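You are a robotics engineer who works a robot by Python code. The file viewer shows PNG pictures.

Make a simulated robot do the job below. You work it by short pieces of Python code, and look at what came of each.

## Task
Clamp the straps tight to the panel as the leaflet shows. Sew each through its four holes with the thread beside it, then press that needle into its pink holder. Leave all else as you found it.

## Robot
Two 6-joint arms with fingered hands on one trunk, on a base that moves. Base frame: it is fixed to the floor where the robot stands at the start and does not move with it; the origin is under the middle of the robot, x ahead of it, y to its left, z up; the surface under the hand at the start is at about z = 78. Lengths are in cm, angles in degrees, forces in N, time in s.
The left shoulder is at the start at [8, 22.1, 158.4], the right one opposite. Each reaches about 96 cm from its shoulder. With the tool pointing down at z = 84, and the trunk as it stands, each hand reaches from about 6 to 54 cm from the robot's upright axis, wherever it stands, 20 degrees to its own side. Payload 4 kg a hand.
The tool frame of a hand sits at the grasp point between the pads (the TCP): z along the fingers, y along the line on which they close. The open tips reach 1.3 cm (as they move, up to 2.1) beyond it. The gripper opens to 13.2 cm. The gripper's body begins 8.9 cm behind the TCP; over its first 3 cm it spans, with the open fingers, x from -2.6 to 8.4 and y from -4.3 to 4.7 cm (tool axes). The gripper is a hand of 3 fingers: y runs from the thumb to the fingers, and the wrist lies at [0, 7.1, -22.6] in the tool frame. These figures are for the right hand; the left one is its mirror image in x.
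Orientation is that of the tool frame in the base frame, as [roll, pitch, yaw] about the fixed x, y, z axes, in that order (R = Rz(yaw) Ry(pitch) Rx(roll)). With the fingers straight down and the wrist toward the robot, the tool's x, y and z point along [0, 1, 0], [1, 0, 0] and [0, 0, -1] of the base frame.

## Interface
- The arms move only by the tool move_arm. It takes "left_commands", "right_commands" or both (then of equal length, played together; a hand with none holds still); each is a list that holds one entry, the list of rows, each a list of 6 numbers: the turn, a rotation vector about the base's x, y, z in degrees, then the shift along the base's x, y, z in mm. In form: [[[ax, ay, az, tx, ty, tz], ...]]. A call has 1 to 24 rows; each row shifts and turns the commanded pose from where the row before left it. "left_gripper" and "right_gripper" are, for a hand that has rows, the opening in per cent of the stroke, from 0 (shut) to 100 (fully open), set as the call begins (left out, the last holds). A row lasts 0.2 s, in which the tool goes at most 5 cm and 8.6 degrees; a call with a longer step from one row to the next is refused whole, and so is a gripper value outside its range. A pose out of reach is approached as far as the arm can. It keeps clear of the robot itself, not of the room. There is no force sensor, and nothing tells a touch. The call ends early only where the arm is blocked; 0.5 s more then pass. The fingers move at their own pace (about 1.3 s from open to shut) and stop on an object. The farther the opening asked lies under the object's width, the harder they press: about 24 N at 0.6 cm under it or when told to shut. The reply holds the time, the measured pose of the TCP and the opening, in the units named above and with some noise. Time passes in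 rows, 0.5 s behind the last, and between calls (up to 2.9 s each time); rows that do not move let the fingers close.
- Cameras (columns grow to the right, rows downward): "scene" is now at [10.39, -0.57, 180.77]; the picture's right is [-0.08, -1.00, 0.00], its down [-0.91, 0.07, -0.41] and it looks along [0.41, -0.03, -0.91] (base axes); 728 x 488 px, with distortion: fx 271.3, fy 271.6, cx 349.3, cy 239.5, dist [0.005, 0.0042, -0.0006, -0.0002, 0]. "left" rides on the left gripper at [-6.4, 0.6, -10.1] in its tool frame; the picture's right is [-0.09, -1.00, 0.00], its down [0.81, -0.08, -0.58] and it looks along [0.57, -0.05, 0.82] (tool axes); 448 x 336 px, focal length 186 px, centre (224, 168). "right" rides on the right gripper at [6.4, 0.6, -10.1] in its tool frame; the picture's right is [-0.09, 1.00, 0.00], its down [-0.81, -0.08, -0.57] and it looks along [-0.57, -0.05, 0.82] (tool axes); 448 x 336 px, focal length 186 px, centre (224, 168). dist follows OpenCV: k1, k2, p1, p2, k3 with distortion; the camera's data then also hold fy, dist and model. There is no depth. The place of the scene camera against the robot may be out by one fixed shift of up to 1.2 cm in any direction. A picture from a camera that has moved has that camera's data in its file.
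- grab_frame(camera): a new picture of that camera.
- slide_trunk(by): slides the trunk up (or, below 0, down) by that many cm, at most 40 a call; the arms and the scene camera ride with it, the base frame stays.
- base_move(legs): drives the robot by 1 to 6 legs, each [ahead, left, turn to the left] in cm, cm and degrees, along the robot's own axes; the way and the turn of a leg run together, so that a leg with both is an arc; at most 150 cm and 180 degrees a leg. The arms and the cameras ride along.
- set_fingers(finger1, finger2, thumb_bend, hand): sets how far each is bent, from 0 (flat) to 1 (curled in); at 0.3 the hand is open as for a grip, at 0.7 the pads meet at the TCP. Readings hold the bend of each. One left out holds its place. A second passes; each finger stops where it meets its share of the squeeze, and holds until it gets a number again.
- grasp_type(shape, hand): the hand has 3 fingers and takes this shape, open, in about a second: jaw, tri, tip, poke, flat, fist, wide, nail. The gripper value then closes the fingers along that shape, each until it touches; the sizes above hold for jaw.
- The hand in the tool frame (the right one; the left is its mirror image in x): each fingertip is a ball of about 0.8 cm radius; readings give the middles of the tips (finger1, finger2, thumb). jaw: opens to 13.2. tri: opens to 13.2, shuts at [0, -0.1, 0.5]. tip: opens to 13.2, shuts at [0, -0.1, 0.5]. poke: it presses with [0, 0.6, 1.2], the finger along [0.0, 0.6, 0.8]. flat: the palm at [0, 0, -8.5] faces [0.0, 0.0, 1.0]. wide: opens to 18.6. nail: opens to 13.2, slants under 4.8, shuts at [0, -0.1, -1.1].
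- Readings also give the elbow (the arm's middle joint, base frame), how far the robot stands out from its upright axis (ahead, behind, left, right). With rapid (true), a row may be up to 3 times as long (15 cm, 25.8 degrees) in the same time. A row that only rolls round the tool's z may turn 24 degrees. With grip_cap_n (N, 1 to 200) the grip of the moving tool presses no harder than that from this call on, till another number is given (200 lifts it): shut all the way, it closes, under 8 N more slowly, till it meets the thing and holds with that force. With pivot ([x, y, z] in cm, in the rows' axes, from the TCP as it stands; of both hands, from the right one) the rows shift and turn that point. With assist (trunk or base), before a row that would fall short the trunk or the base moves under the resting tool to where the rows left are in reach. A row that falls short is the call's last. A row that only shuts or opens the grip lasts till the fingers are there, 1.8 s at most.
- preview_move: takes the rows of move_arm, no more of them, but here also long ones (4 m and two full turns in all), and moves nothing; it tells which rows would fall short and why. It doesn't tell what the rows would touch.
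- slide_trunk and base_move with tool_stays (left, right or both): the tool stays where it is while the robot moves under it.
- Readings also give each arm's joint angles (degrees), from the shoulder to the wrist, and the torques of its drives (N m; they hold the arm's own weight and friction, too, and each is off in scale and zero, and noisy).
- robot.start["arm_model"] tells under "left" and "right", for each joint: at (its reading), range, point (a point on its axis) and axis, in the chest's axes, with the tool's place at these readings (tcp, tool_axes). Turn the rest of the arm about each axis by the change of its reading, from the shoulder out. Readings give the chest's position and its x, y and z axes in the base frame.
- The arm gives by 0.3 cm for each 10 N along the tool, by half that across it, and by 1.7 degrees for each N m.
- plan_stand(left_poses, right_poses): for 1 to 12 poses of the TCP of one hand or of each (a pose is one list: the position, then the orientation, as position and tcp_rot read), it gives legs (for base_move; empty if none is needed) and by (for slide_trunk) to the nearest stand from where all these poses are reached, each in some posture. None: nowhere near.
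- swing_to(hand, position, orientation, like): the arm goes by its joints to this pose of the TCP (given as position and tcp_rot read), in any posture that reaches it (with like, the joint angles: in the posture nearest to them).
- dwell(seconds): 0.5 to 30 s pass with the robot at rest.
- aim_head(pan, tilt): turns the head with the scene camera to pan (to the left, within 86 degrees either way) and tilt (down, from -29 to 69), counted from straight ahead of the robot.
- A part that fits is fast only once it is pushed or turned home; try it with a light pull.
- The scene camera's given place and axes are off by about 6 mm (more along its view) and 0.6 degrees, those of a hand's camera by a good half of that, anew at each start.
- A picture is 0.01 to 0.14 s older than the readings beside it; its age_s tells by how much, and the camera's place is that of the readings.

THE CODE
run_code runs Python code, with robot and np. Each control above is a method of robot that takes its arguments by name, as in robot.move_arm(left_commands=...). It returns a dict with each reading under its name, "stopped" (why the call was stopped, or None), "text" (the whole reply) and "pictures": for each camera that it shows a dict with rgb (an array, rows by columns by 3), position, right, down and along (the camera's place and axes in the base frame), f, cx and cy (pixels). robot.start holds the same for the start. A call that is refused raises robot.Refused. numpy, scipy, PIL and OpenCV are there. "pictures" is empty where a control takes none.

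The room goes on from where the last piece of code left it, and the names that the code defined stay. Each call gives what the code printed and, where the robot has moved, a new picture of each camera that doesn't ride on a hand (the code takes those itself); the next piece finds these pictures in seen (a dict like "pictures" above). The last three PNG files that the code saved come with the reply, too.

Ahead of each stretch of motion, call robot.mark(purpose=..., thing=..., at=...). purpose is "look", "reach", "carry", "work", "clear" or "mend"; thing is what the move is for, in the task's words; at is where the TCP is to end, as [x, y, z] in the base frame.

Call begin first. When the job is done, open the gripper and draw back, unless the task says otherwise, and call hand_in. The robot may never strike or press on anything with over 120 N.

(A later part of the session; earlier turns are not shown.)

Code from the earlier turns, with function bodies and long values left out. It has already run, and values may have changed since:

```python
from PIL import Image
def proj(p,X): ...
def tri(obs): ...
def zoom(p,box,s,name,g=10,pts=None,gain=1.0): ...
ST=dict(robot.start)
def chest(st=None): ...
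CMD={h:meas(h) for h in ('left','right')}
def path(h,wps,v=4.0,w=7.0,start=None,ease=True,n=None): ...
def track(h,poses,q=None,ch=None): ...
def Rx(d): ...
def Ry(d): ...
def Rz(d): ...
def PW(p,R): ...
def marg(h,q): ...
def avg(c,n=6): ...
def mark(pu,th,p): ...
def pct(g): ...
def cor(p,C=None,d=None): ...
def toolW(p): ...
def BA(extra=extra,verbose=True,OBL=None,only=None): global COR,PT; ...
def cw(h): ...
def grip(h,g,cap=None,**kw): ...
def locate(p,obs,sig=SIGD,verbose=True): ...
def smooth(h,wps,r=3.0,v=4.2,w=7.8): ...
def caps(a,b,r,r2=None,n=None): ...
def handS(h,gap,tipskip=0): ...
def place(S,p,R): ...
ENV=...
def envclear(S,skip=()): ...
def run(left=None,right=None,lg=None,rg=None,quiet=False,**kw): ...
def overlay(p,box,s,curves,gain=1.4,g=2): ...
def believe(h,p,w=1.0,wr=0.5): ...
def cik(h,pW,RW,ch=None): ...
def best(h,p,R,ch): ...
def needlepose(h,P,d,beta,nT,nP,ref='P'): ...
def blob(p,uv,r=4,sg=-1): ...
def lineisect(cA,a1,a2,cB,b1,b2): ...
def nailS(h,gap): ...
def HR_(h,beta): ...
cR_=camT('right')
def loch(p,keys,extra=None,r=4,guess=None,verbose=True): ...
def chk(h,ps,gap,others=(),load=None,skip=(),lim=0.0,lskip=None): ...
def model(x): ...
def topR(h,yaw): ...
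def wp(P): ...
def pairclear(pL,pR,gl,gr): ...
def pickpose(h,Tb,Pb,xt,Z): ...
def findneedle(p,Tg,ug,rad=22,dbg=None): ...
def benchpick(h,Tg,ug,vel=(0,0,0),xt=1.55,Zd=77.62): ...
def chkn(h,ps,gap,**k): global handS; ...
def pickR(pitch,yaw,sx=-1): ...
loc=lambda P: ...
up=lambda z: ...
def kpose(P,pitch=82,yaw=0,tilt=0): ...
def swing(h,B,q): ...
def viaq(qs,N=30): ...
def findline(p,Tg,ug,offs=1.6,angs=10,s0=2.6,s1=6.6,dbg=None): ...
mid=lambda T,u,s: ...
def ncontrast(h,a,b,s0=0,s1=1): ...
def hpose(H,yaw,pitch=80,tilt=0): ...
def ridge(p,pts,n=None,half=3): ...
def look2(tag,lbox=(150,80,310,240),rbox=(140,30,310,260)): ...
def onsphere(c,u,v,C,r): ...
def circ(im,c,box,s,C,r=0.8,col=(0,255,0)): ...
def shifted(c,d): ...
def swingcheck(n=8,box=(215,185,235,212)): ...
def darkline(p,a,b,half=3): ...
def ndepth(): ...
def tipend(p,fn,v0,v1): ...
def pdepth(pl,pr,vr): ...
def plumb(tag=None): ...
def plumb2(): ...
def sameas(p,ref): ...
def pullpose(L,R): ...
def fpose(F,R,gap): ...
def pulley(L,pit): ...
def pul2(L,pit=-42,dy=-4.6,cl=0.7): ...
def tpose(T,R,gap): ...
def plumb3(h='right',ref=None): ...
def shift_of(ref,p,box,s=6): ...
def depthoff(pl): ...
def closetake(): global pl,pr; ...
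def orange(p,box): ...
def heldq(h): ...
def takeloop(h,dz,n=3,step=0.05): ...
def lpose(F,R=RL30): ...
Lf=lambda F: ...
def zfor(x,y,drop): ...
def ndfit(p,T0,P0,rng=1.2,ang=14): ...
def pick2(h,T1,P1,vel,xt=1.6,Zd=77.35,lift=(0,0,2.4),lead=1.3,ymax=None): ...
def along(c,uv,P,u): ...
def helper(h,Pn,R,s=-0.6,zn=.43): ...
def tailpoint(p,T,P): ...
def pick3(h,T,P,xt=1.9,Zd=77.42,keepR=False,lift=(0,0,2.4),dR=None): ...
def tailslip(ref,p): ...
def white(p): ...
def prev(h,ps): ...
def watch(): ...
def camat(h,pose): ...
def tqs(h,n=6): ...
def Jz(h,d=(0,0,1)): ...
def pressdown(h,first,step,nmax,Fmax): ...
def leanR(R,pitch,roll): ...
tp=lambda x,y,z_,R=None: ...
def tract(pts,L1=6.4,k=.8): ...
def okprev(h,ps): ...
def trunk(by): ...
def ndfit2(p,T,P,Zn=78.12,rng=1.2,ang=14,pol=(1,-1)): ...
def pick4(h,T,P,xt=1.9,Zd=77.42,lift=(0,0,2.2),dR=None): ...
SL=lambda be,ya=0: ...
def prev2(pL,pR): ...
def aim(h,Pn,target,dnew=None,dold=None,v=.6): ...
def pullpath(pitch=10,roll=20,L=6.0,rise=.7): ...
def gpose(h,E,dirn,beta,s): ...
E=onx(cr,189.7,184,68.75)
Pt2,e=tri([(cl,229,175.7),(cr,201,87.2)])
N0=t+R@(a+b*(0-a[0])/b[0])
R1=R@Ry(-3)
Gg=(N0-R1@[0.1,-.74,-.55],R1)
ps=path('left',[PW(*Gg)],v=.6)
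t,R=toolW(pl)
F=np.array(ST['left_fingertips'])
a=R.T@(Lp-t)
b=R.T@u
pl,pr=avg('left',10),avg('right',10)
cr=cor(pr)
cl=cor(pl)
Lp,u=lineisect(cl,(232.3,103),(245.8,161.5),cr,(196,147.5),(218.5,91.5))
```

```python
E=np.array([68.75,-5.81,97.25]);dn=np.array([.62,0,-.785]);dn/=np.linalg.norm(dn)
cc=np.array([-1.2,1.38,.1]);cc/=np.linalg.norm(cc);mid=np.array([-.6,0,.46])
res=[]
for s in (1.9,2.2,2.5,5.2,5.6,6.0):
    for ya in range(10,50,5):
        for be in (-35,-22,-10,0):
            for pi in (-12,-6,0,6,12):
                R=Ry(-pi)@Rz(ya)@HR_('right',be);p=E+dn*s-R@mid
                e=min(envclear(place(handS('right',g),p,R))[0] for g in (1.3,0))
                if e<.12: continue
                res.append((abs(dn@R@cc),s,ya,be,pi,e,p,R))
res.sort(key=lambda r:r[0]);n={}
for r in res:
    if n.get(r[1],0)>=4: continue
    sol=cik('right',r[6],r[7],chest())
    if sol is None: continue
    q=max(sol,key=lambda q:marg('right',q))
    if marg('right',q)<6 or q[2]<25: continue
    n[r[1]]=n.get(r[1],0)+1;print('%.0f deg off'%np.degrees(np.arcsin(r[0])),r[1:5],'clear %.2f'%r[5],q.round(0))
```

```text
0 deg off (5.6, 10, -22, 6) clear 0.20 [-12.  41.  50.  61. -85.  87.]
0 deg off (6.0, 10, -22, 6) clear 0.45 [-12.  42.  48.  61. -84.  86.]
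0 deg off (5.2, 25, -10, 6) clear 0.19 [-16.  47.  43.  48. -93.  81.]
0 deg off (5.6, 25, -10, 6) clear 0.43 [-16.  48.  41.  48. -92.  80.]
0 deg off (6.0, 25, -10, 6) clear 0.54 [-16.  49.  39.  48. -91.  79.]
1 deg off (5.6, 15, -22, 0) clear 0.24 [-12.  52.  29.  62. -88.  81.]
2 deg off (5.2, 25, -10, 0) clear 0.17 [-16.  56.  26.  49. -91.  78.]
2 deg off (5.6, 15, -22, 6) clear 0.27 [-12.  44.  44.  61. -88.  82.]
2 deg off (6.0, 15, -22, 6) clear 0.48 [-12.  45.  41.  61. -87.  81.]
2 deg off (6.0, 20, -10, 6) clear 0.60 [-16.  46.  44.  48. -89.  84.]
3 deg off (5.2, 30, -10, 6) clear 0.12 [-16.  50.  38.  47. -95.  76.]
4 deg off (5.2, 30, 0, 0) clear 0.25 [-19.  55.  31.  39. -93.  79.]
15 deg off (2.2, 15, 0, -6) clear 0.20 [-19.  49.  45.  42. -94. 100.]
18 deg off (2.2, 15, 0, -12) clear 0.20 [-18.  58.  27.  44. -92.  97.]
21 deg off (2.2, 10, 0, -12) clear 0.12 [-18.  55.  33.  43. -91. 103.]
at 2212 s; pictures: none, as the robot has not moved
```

```python
nTr,nPr=np.array([1.9,-.27,-.38]),np.array([-5.3,-.27,-.38])
for Hh in (PT['bLd'],PT['bLa']):
  for be in (-15,-28,-40):
    o=[]
    for X in (69.4,65.75):
        G=needlepose('right',(X,Hh[1],Hh[2]),[-1,-.05,0],be,nTr,nPr);o+=[best('right',*G,chest())[:36],'%.2f %s'%envclear(place(nailS('right',0),*G))]
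    print(np.round(Hh,1),be,o)
for P in ((66,-37),(64,-35),(68,-33)):
    o=[]
    for y in range(-180,180,20):
        s=cik('right',np.array([*P,77.4]),topR('right',y),chest());o.append('%d:%d'%(y,max(marg('right',q) for q in s)) if s is not None else '%d:x'%y)
    print(P,' '.join(o))
print(ENV['shelfleg'])
```

```text
[68.7 -7.5 97.4] -15 ['[-12, 45, 51, 54, -85, 100] m30 | [-', '2.19 leaf', '[-13, 37, 64, 54, -88, 106] m27 | [-', '0.23 ring2L']
[68.7 -7.5 97.4] -28 ['[-9, 44, 47, 68, -84, 93] m30 | [-9,', '1.59 leaf', '[-9, 36, 62, 67, -86, 99] m28 | [-9,', '0.33 stripL']
[68.7 -7.5 97.4] -40 ['[-6, 45, 39, 81, -85, 84] m29 | [-6,', '0.85 leaf', '[-6, 35, 56, 80, -86, 92] m29 | [-6,', '0.20 ring2R']
[68.7 -5.6 99.2] -15 ['[-14, 46, 52, 54, -85, 103] m30 | [-', '3.10 leaf', '[-15, 39, 65, 53, -88, 108] m27 | [-', '0.31 stripL']
[68.7 -5.6 99.2] -28 ['[-10, 44, 49, 68, -84, 96] m31 | [-1', '2.50 leaf', '[-11, 37, 63, 67, -85, 102] m29 | [-', '0.31 stripL']
[68.7 -5.6 99.2] -40 ['[-8, 45, 42, 80, -84, 88] m30 | [-8,', '1.76 leaf', '[-8, 36, 58, 80, -85, 95] m30 | [-8,', '0.30 stripL']
(66, -37) -180:28 -160:39 -140:51 -120:32 -100:3 -80:11 -60:39 -40:48 -20:36 0:25 20:17 40:12 60:12 80:x 100:x 120:11 140:13 160:19
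(64, -35) -180:25 -160:36 -140:48 -120:34 -100:6 -80:8 -60:35 -40:48 -20:36 0:24 20:15 40:8 60:4 80:3 100:3 120:4 140:8 160:16
(68, -33) -180:28 -160:39 -140:50 -120:38 -100:10 -80:5 -60:34 -40:52 -20:40 0:30 20:22 40:x 60:x 80:x 100:x 120:x 140:x 160:21
((79, -47, 78), (90, -41, 91))
at 2212 s; pictures: none, as the robot has not moved
```

```python
Rp=Ry(-6)@Rz(20)@HR_('right',-15);Np=E+dn*5.45;Gh=(Np-Rp@mid,Rp);print(Gh[0],np.degrees(np.arcsin(dn@Rp@cc)),best('right',*Gh,chest())[:36],[envclear(place(handS('right',g),*Gh)) for g in (1.5,0)])
GLw=(np.array([71.5,2.6,95.5]),Ry(12)@SL(80,5))
print(best('left',*GLw,chest())[:36],proj(camat('left',GLw),np.array([E,Np,E+dn*7.2])).round(0).tolist())
p0,R0=cw('left');pL=smooth('left',[(p0-R0[:,2]*2.5,R0),GLw],r=1.5,v=2.5)
pR=[CMD['right']]*2+smooth('right',[((73.6,-7.5,98.5),Rp),(Gh[0]-Rp[:,2]*1.8+[.5,0,0],Rp)],r=1.5,v=2)
pc=pairclear(pL,pR,3,1.5);print(pc,pairclear([PW(*GLw)],[PW(*Gh)],3,1.5))
assert chkn('left',pL,3,lim=-.2) and chk('right',pR,1.8) and min(pc)>.6 and prev2(pL,pR)
mark('mend','left needle: pinch its shank to draw the thread through',Gh[0])
run(left=pL,right=pR,lg=pct(3),rg=pct(1.5),force=True)
pl,pr=avg('left',10),avg('right',10)
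Image.fromarray(np.hstack([zoom(pl,(160,90,290,230),6.4,None,10,gain=1.3),zoom(pr,(160,100,300,240),6.4,None,10,gain=1.3)])).save('b.png')
print(proj(cor(pl),np.array([E,Np,E+dn*7.2])),proj(cor(pr),np.array([E,Np,E+dn*7.2])))
```

```text
[72.68 -5.72 93.48] 0.6210358101924363 [-14, 46, 44, 53, -90, 82] m24 | [-1 [(np.float64(0.5257843508803333), 'postL'), (np.float64(0.2590766509355873), 'postL')]
[12, 41, 40, 37, -97, -94] m17 | [12 [[195.0, 72.0], [228.0, 118.0], [237.0, 130.0]]
[3.7, 5.5, 6.7, 7.2, 6.5, 5.0, 3.8, 3.2] [2.3]
left 5 rows env (np.float64(0.53), 'postL', array([72.4, -5.4, 95.5])) other 9.0 load (9, '') margin 10 err 0.11
right 8 rows env (np.float64(1.06), 'postL', array([73.2, -6.2, 95.2])) other 9.0 load (9, '') margin 19 err 0.00
prev2 True ['every row is in reach']
t 2216.8
left W [71.46  2.63 95.41] err [-0.04  0.03 -0.09] rot err [-0.05  0.12  0.18] gap 2.96 q [ 12.4  40.   42.7  37.3 -98.7 -93.4]
right W [73.36 -6.14 95.17] err [ 0.2   0.02 -0.06] rot err [-0.  -0.1  0. ] gap 1.73 q [-14.2  45.4  48.1  53.2 -92.4  85. ]
[[194.55  72.17]
 [227.57 118.25]
 [235.88 129.85]] [[193.02 219.16]
 [220.36 153.54]
 [227.86 135.55]]
at 2217 s; pictures: scene, b.png
```

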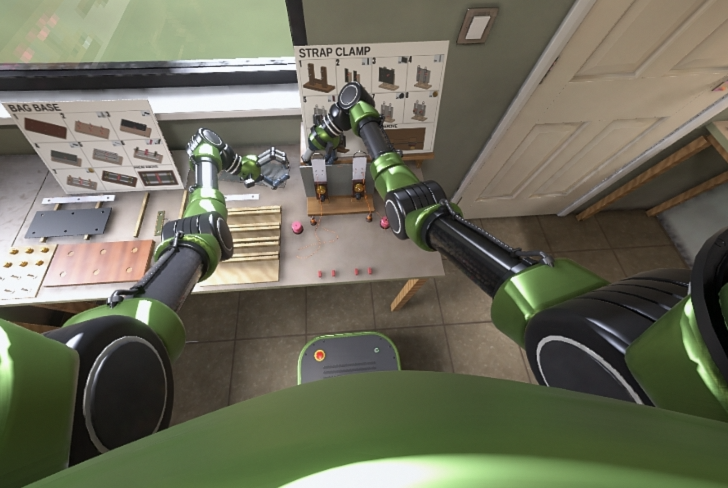

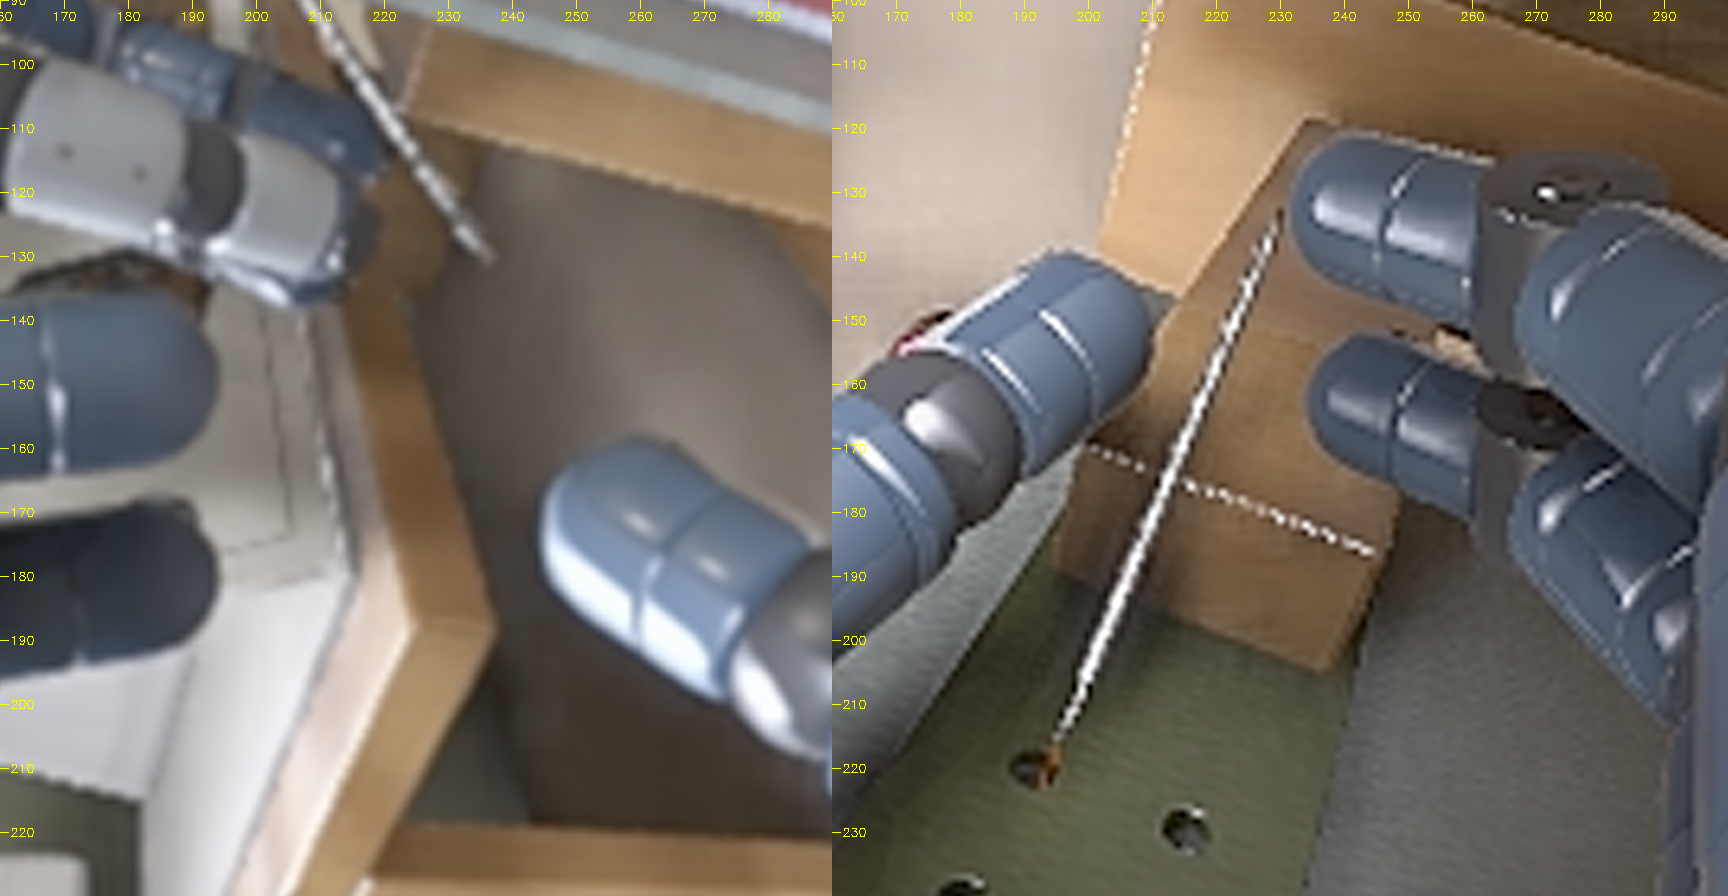

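```python
pr['d']=np.zeros(6);pl['d']=np.zeros(6);cr,cl=cor(pr),cor(pl);t,R=toolW(pr);F=np.array(ST['right_fingertips'])
print(tri([(cl,236.7,131.3),(cr,230.3,132.5)]))
Lp,u=lineisect(cl,(207.5,90),(236.7,131.3),cr,(195.3,215),(230.3,132.5));print(Lp+u*(68.9-68.3)/u[0],u)
Pt2=tri([(cl,236.7,131.3),(cr,230.3,132.5)])[0];Np=Lp+u*((Pt2-Lp)@u-1.9);print(Np,R.T@(Np-t),np.degrees(np.arcsin(u@R@cc)))
th=np.linspace(0,2*np.pi,40);cir=[]
for f in F:
    C=t+R@f;v=C-cl['position'];v/=np.linalg.norm(v);a=np.cross(v,[0,0,1]);a/=np.linalg.norm(a);b=np.cross(v,a);cir.append((proj(cl,C+.82*(np.outer(np.cos(th),a)+np.outer(np.sin(th),b))),(0,255,0)))
Image.fromarray(overlay(pl,(180,90,250,145),15,cir,g=5)).save('b.png')
```

```text
(array([73.43, -5.92, 91.39]), [[0.0, 0.2], [0.0, 0.2]])
[68.9  -5.84 97.03] [ 0.63 -0.01 -0.78]
[72.24 -5.89 92.86] [-1.2  -0.11  2.28] 0.9218573765279436
at 2217 s; pictures: b.png
```

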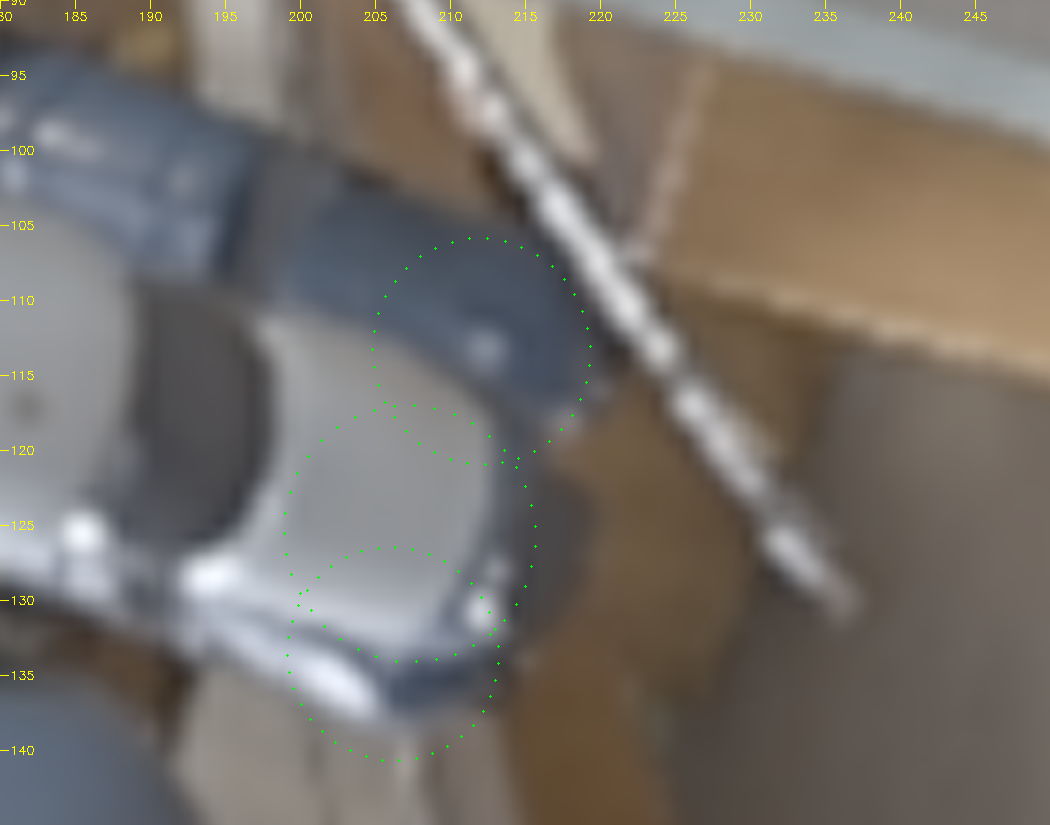

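```python
believe('right',pr);Gh=(Np-Rp@mid,Rp)
def drawpath(A):
    wps=[(A[0]+[.7,0,1.3],A[1]),((73.8,-7.5,99),A[1]),((73.5,-20,100),Ry(-10)@Rz(-15)@HR_('right',-15)),((71.5,-36,99),Ry(-25)@Rz(-65)@HR_('right',-5)),((69,-44,94),Ry(-15)@Rx(-12)@Rz(-115)@HR_('right',0)),((65,-41,84.5),topR('right',-130))]
    save=CMD['right'];CMD['right']=PW(*A)
    try:
        ps=smooth('right',wps,r=4,v=3.0,w=7.5);ps=[PW(A[0]+[.1,0,.15],A[1]),PW(A[0]+[.35,0,.6],A[1])]+ps
        Rn=A[1].T;ld=np.array(caps(Rn@(E+u*.3-A[0]),Rn@(Pt2-A[0]),.12,n=14))
        ok=chk('right',ps[2:],0.1,load=ld)
    finally: CMD['right']=save
    return ps,ok,ld
pD,ok,ld=drawpath(Gh);print(ok,track('right',pD)[0][::3].round(0))
print([round(float(np.linalg.norm(wp(x)[0]+wp(x)[1]@ld[0,:3]-E)),1) for x in pD])
```

```text
right 25 rows env (np.float64(0.68), 'postL', array([73.1, -5.8, 94. ])) other 9.0 load (np.float64(0.36), 'stripL', array([73.1, -5.8, 94. ])) margin 0 err 18.48
False [[-14.  46.  43.  53. -90.  82.]
 [-13.  47.  49.  53. -94.  86.]
 [ -6.  34.  74.  54. -90. 102.]
 [  0.  24.  90.  50. -80. 114.]
 [  5.  15. 100.  43. -67. 124.]
 [  7.   9. 106.  29. -54. 140.]
 [  5.   7. 106.   4. -48. 168.]
 [  3.  10. 102. -20. -55. 172.]
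 [  3.  15.  91. -27. -66. 172.]]
[0.3, 0.7, 1.3, 4.1, 6.3, 8.0, 9.7, 11.6, 13.4, 15.3, 17.1, 18.9, 20.8, 22.8, 24.7, 26.3, 27.7, 28.9, 30.1, 31.3, 32.5, 33.6, 34.6, 35.1, 35.0, 35.1, 35.3]
at 2217 s; pictures: none, as the robot has not moved
```

```python
def drawpath(A):
    wps=[(A[0]+[.7,0,1.3],A[1]),((73.8,-7.5,99),A[1]),((73.7,-22,99.5),Ry(-6)@Rz(5)@HR_('right',-12)),((73,-41,98.5),Ry(-6)@Rz(0)@HR_('right',-8)),((67.3,-41,96),Ry(-6)@Rz(5)@HR_('right',-8)),((66.8,-39,84),Ry(-10)@Rz(10)@HR_('right',-8))]
    save=CMD['right'];CMD['right']=PW(*A)
    try:
        ps=smooth('right',wps,r=3,v=3.2,w=7.5);ps=[PW(A[0]+[.1,0,.15],A[1]),PW(A[0]+[.35,0,.6],A[1])]+ps
        Rn=A[1].T;ld=np.array(caps(Rn@(Lp+u*1.3-A[0]),Rn@(Pt2-A[0]),.12,n=14))
        ok=chk('right',ps[2:],0.1,load=ld)
    finally: CMD['right']=save
    return ps,ok,ld
pD,ok,ld=drawpath(Gh);print(ok,len(pD),[round(float(np.linalg.norm(wp(x)[0]+wp(x)[1]@ld[0,:3]-E))) for x in pD]);assert ok
ps=smooth('right',[(Gh[0]-Rp[:,2]*.7+[.1,0,0],Rp),Gh],r=.3,v=.6);assert chk('right',ps,1.5) and okprev('right',ps)
run(right=ps)
pl,pr=avg('left',10),avg('right',10);pr['d']=np.zeros(6);pl['d']=np.zeros(6);cr,cl=cor(pr),cor(pl);t,R=toolW(pr);F=np.array(ST['right_fingertips']);print(R.T@(Np-t),F)
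Image.fromarray(np.hstack([overlay(pl,(195,90,255,145),15,[(proj(cl,t+np.vstack([F,mid])@R.T),(0,255,0))],g=5),overlay(pr,(185,120,260,195),11,[(proj(cR_,np.array([mid])),(255,0,0))],g=5)])).save('b.png')
```

```text
right 19 rows env (np.float64(0.69), 'postL', array([73.1, -5.9, 94.1])) other 9.0 load (np.float64(0.55), 'stripL', array([73.1, -5.9, 94.1])) margin 2 err 0.00
True 21 [1, 1, 1, 4, 7, 9, 11, 14, 16, 19, 22, 25, 28, 31, 33, 34, 34, 34, 34, 34, 34]
right 5 rows env (np.float64(0.64), 'postL', array([72.8, -5.8, 93.4])) other 9.0 load (9, '') margin 23 err 0.00
prev ok
t 2222.2
right W [72.56 -5.77 93.4 ] err [-0.23  0.03  0.03] rot err [ 0.05  0.06 -0.06] gap 1.73 q [-14.6  44.2  47.3  53.1 -90.9  83.7]
[-0.51  0.02  0.51] [[ 1.23  1.66  0.56]
 [-1.15  1.59  0.5 ]
 [ 0.04 -1.66  0.43]]
at 2222 s; pictures: scene, b.png
```

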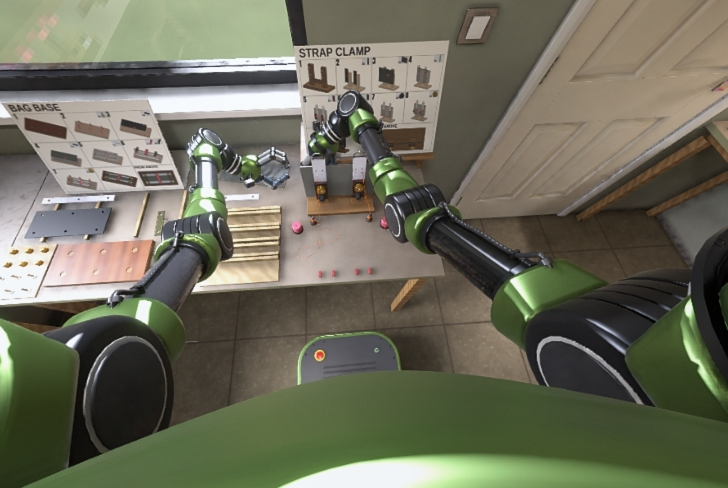

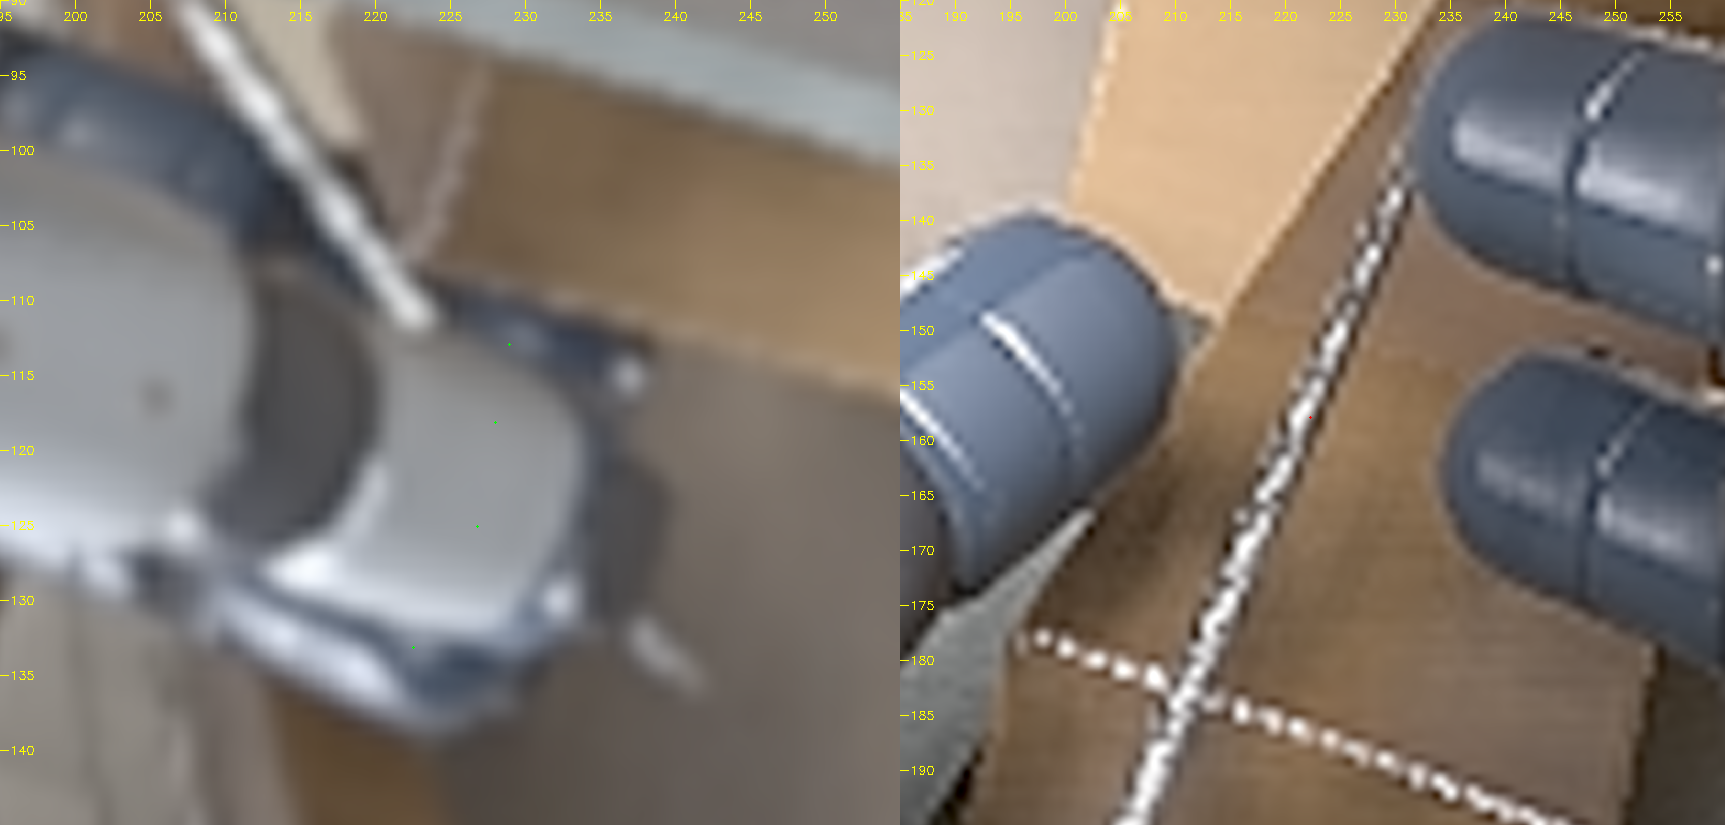

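```python
G,Rc=cw('right');pD,ok,ld=drawpath((G,Rc));assert ok
run(right=[PW(G+[0.01,0,0],Rc),PW(G,Rc)],rg=0,grip_cap_n=8,quiet=True);print(ST['right_fingertips']);p0=avg('right',1)
mark('work','draw the left thread through the first hole',wp(pD[-1])[0])
run(right=pD[:8],grip_cap_n=8,quiet=True);print(ST['right_fingertips']);p1=avg('right',1)
F=np.array(ST['right_fingertips']);dd=np.linalg.norm(F[1]-F[2]);print(dd)
if dd>1.66: run(right=pD[8:],grip_cap_n=8,quiet=True);print(ST['right_fingertips'])
p2=avg('right',4)
Image.fromarray(np.hstack([zoom(q,(140,100,300,300),3.6,None,20,gain=1.3) for q in (p0,p1,p2)])).save('b.png')
```

```text
right 19 rows env (np.float64(0.69), 'postL', array([73.1, -5.9, 94.1])) other 9.0 load (np.float64(0.55), 'stripL', array([73.1, -5.9, 94.1])) margin 2 err 0.00
[[1.18, 0.4, 0.44], [-1.19, 0.44, 0.35], [0.01, -0.26, 0.26]]
[[1.18, 0.4, 0.44], [-1.28, 0.46, 0.46], [0.01, -0.26, 0.26]]
1.4908051515875576
at 2229 s; pictures: scene, b.png
```

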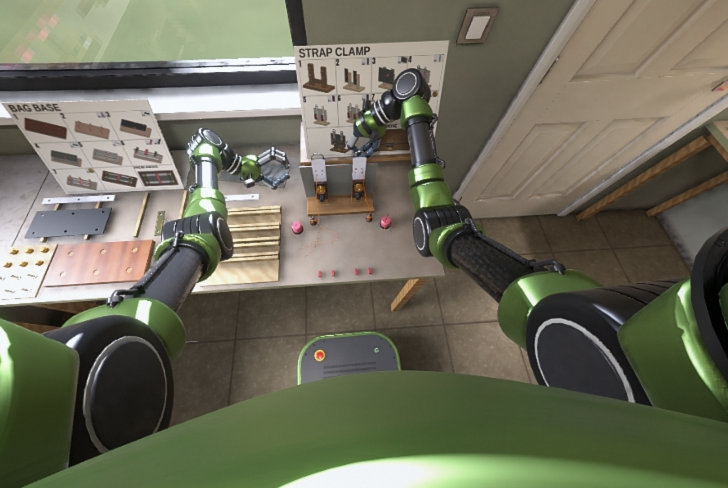

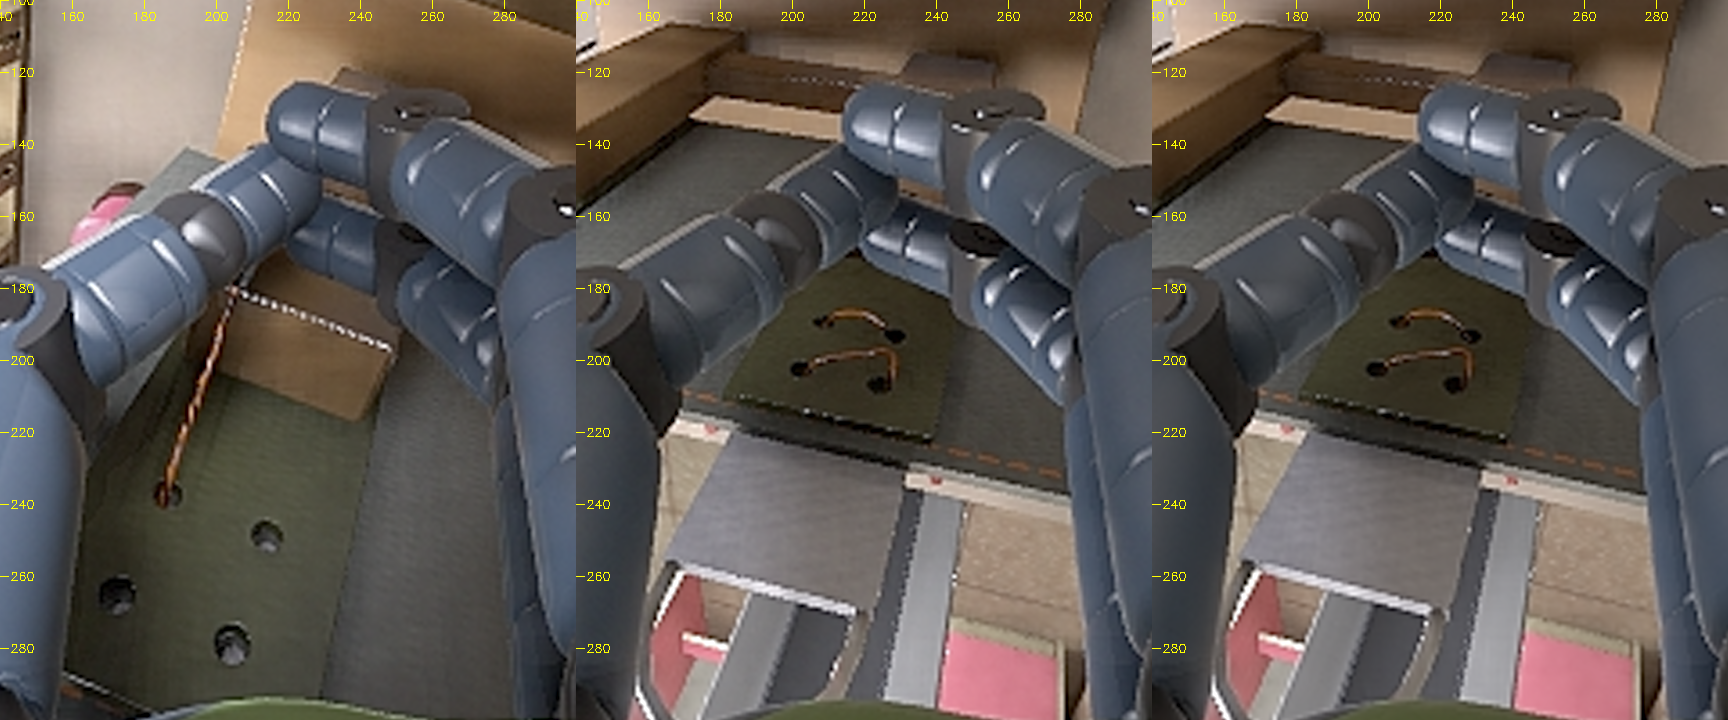

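```python
pl,pr=avg('left',8),avg('right',8)
Image.fromarray(np.hstack([zoom(pl,(150,20,400,220),4.2,None,20,gain=1.4),zoom(pr,(40,60,240,260),4.2,None,20,gain=1.4)])).save('b.png')
```

```text
at 2232 s; pictures: b.png
```

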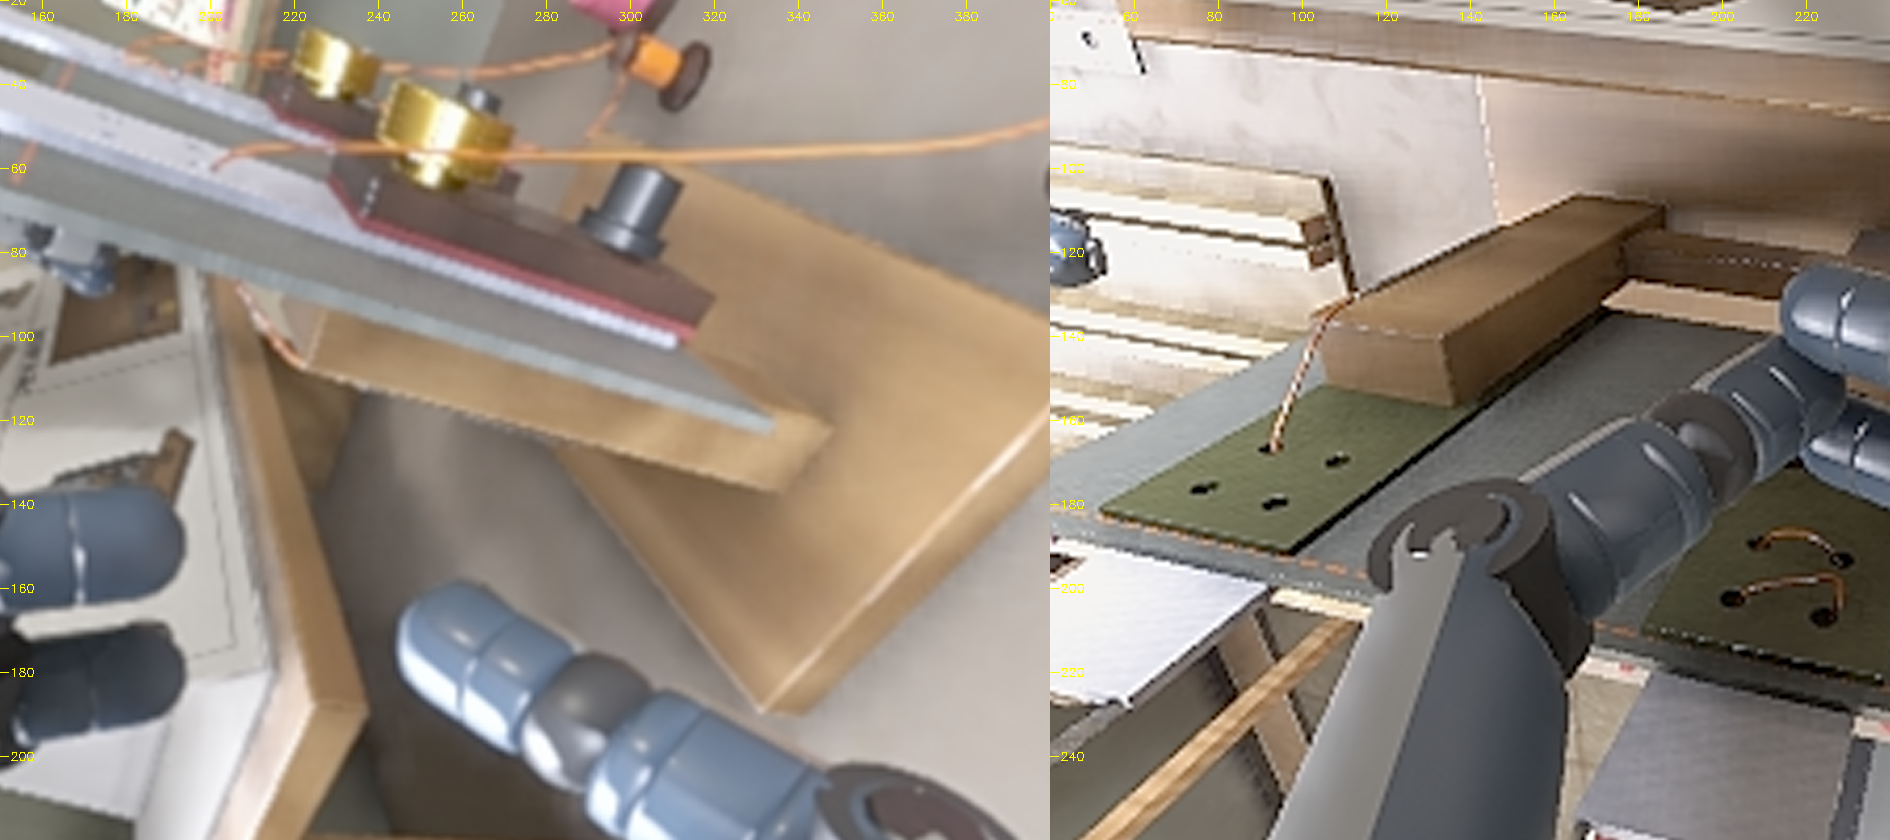

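```python
pl,pr=avg('left',10),avg('right',10);cl,cr=cor(pl),cor(pr)
Lp,u=lineisect(cl,(206.5,88),(220,105),cr,(93.3,166),(105,137.5));print([(Lp+u*(x-68.3)/u[0]).round(2) for x in (68.9,70,70.8)],u)
res=[]
for ya in (8,12,16,20):
  for be in (-8,0,8):
    for pi in (-10,-6,-2):
        R=Ry(-pi)@Rz(ya)@HR_('right',be)
        for X in np.arange(69.8,70.4,.05):
            for Z in np.arange(95.1,95.7,.05):
                Q=np.array([X,-5.35,Z]);p=Q-R@mid
                if min(envclear(place(handS('right',g),p,R))[0] for g in (1.2,0))>-.03:
                    res.append((-(np.array([.81,.58])@[X-70,Z-95.45]),ya,be,pi,X,Z));break
res.sort(reverse=True)
for r in res[:8]:
    R=Ry(-r[3])@Rz(r[1])@HR_('right',r[2]);print(np.round(r,2),best('right',np.array([r[4],-5.35,r[5]])-R@mid,R,chest())[:36])
Image.fromarray(np.hstack([zoom(pl,(195,75,345,145),6,None,10,gain=1.4),zoom(pr,(70,100,190,170),6,None,10,gain=1.4)])).save('b.png')
```

```text
[array([68.9 , -5.63, 97.07]), array([70.  , -5.34, 95.46]), array([70.8 , -5.13, 94.28])] [ 0.56  0.15 -0.82]
[  0.27  20.     0.   -10.    69.85  95.2 ] [-19, 58, 26, 44, -93, 92] m22 | [-1
[  0.23  20.     0.   -10.    69.9   95.2 ] [-19, 58, 25, 44, -92, 92] m22 | [-1
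[ 0.23 16.    0.   -6.   69.9  95.2 ] [-19, 50, 42, 42, -93, 98] m21 | [-1
[  0.23  16.     0.   -10.    69.9   95.2 ] [-19, 56, 31, 43, -92, 96] m23 | [-1
[  0.19  20.     0.   -10.    69.95  95.2 ] [-19, 59, 25, 44, -92, 91] m22 | [-1
[ 0.19 16.    0.   -6.   69.95 95.2 ] [-19, 50, 42, 42, -93, 98] m21 | [-1
[  0.19  16.     0.   -10.    69.95  95.2 ] [-19, 56, 30, 43, -92, 96] m23 | [-1
[ 0.19 12.    0.   -6.   69.95 95.2 ] [-19, 49, 45, 42, -92, 102] m23 | [-
at 2236 s; pictures: b.png
```

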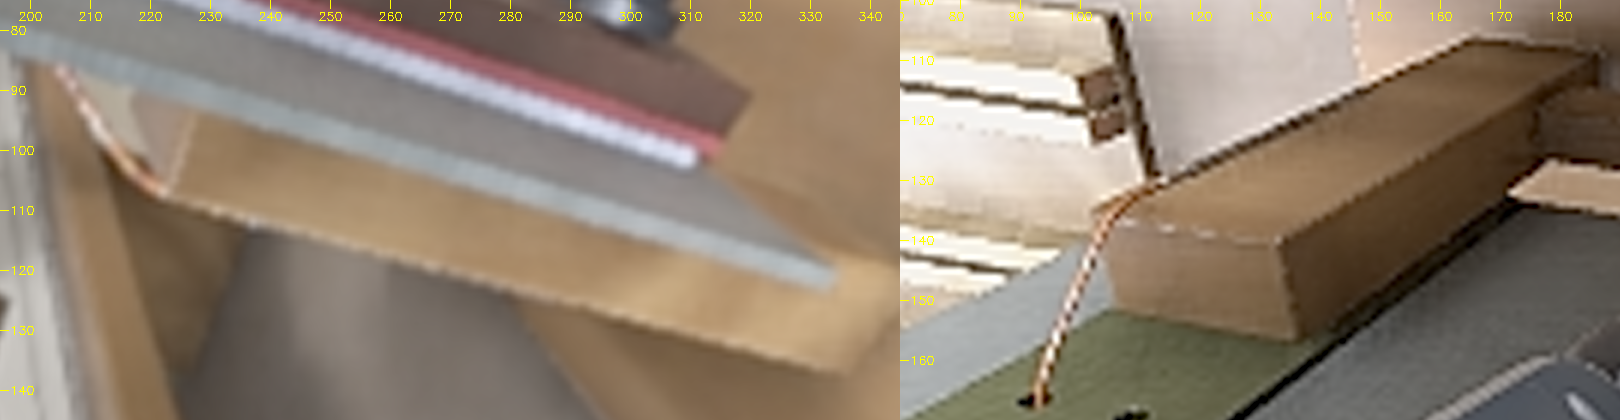

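```python
Rp=Ry(6)@Rz(16)@HR_('right',0);Q=np.array([69.97,-5.35,95.25]);Gh=(Q-Rp@mid,Rp)
ps=smooth('right',[((72.6,-7.5,99),Rp),(Gh[0]+[.45,0,2.0],Rp),(Gh[0]+[.15,0,.45],Rp)],r=1.2,v=2.2)
assert chk('right',ps,1.6) and okprev('right',ps)
mark('mend','left thread: pinch it above the post',Gh[0])
run(right=ps,rg=pct(1.4))
pl,pr=avg('left',8),avg('right',8);loch(pr,['bLa','bLb','bLd'],r=4);cr,cl=cor(pr),cor(pl);t,R=toolW(pr);F=np.array(ST['right_fingertips']);print(t+R@mid,R.T@(Q-t))
Image.fromarray(np.hstack([overlay(pl,(180,70,250,125),15,[(proj(cl,t+np.vstack([F,mid])@R.T),(0,255,0))],g=5),overlay(pr,(180,115,270,205),9.17,[(proj(cR_,np.array([mid])),(255,0,0)),(proj(cr,np.array([Lp+u*(x-68.3)/u[0] for x in (68.9,69.5,70,70.8)])),(0,255,0))],g=5)[:825]])).save('b.png')
```

```text
right 9 rows env (np.float64(0.32), 'panelJ', array([70.7, -5.2, 96.1])) other 9.0 load (9, '') margin 15 err 0.00
prev ok
t 2240.8
right W [70.5  -5.26 96.14] err [-0.25 -0.08  0.04] rot err [-0.29  0.08  0.12] gap 1.45 q [-19.5  48.4  47.2  41.9 -95.5 100.6]
locate [-0.01  0.06 -0.07  0.02 -0.01 -0.01] res px [ 0.6  0.1 -0.5 -0.  -0.3 -0.2]
[69.84 -5.36 95.69] [-0.43  0.03  0.89]
at 2241 s; pictures: scene, b.png
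```

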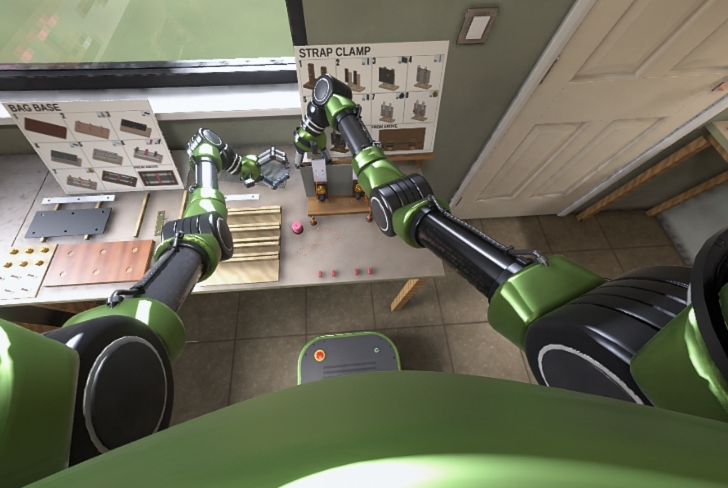

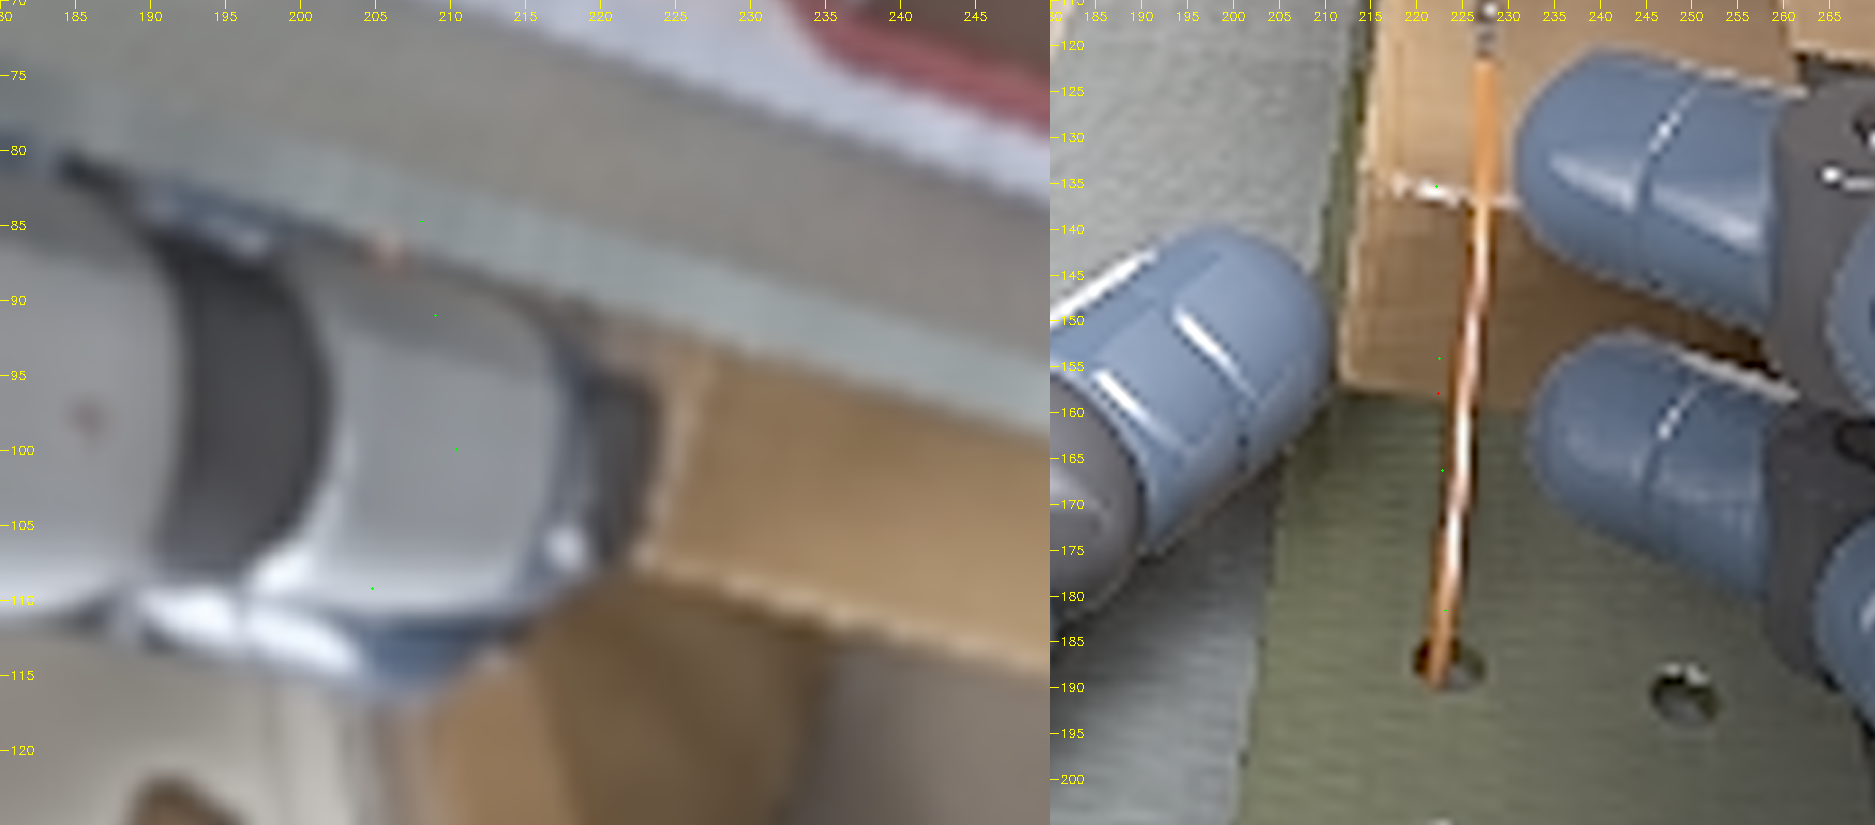

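```python
G,Rc=cw('right');G=G+[0.03,-.17,-.14]
run(right=[PW(G,Rc)],quiet=True)
run(right=[PW(G+[0.01,0,0],Rc),PW(G,Rc)],rg=0,grip_cap_n=7,quiet=True);print(ST['right_fingertips']);p0=avg('right',1)
ps=smooth('right',[(G+[.5,0,.8],Rc),(G+[2.3,-1.5,2.8],Ry(-6)@Rz(-8)@Rc)],r=.5,v=.9);assert chk('right',ps,0,lim=-.2)
mark('work','draw the left thread through the first hole',[73,-41,99])
run(right=ps,quiet=True);print(ST['right_fingertips'])
pl,pr=avg('left',3),avg('right',3)
Image.fromarray(np.hstack([zoom(p0,(170,90,280,230),5,None,10,gain=1.3),zoom(pr,(150,90,280,230),5,None,10,gain=1.3),zoom(pl,(160,60,300,200),5,None,10,gain=1.3)])).save('b.png')
```

```text
[[1.19, 0.23, 0.48], [-1.23, 0.33, 0.46], [0.0, -0.44, 0.37]]
right 6 rows env (np.float64(0.36), 'stripL', array([70.9, -5.4, 96.1])) other 9.0 load (9, '') margin 21 err 0.01
[[1.19, 0.23, 0.48], [-1.23, 0.33, 0.46], [0.0, -0.44, 0.37]]
at 2248 s; pictures: scene, b.png
```

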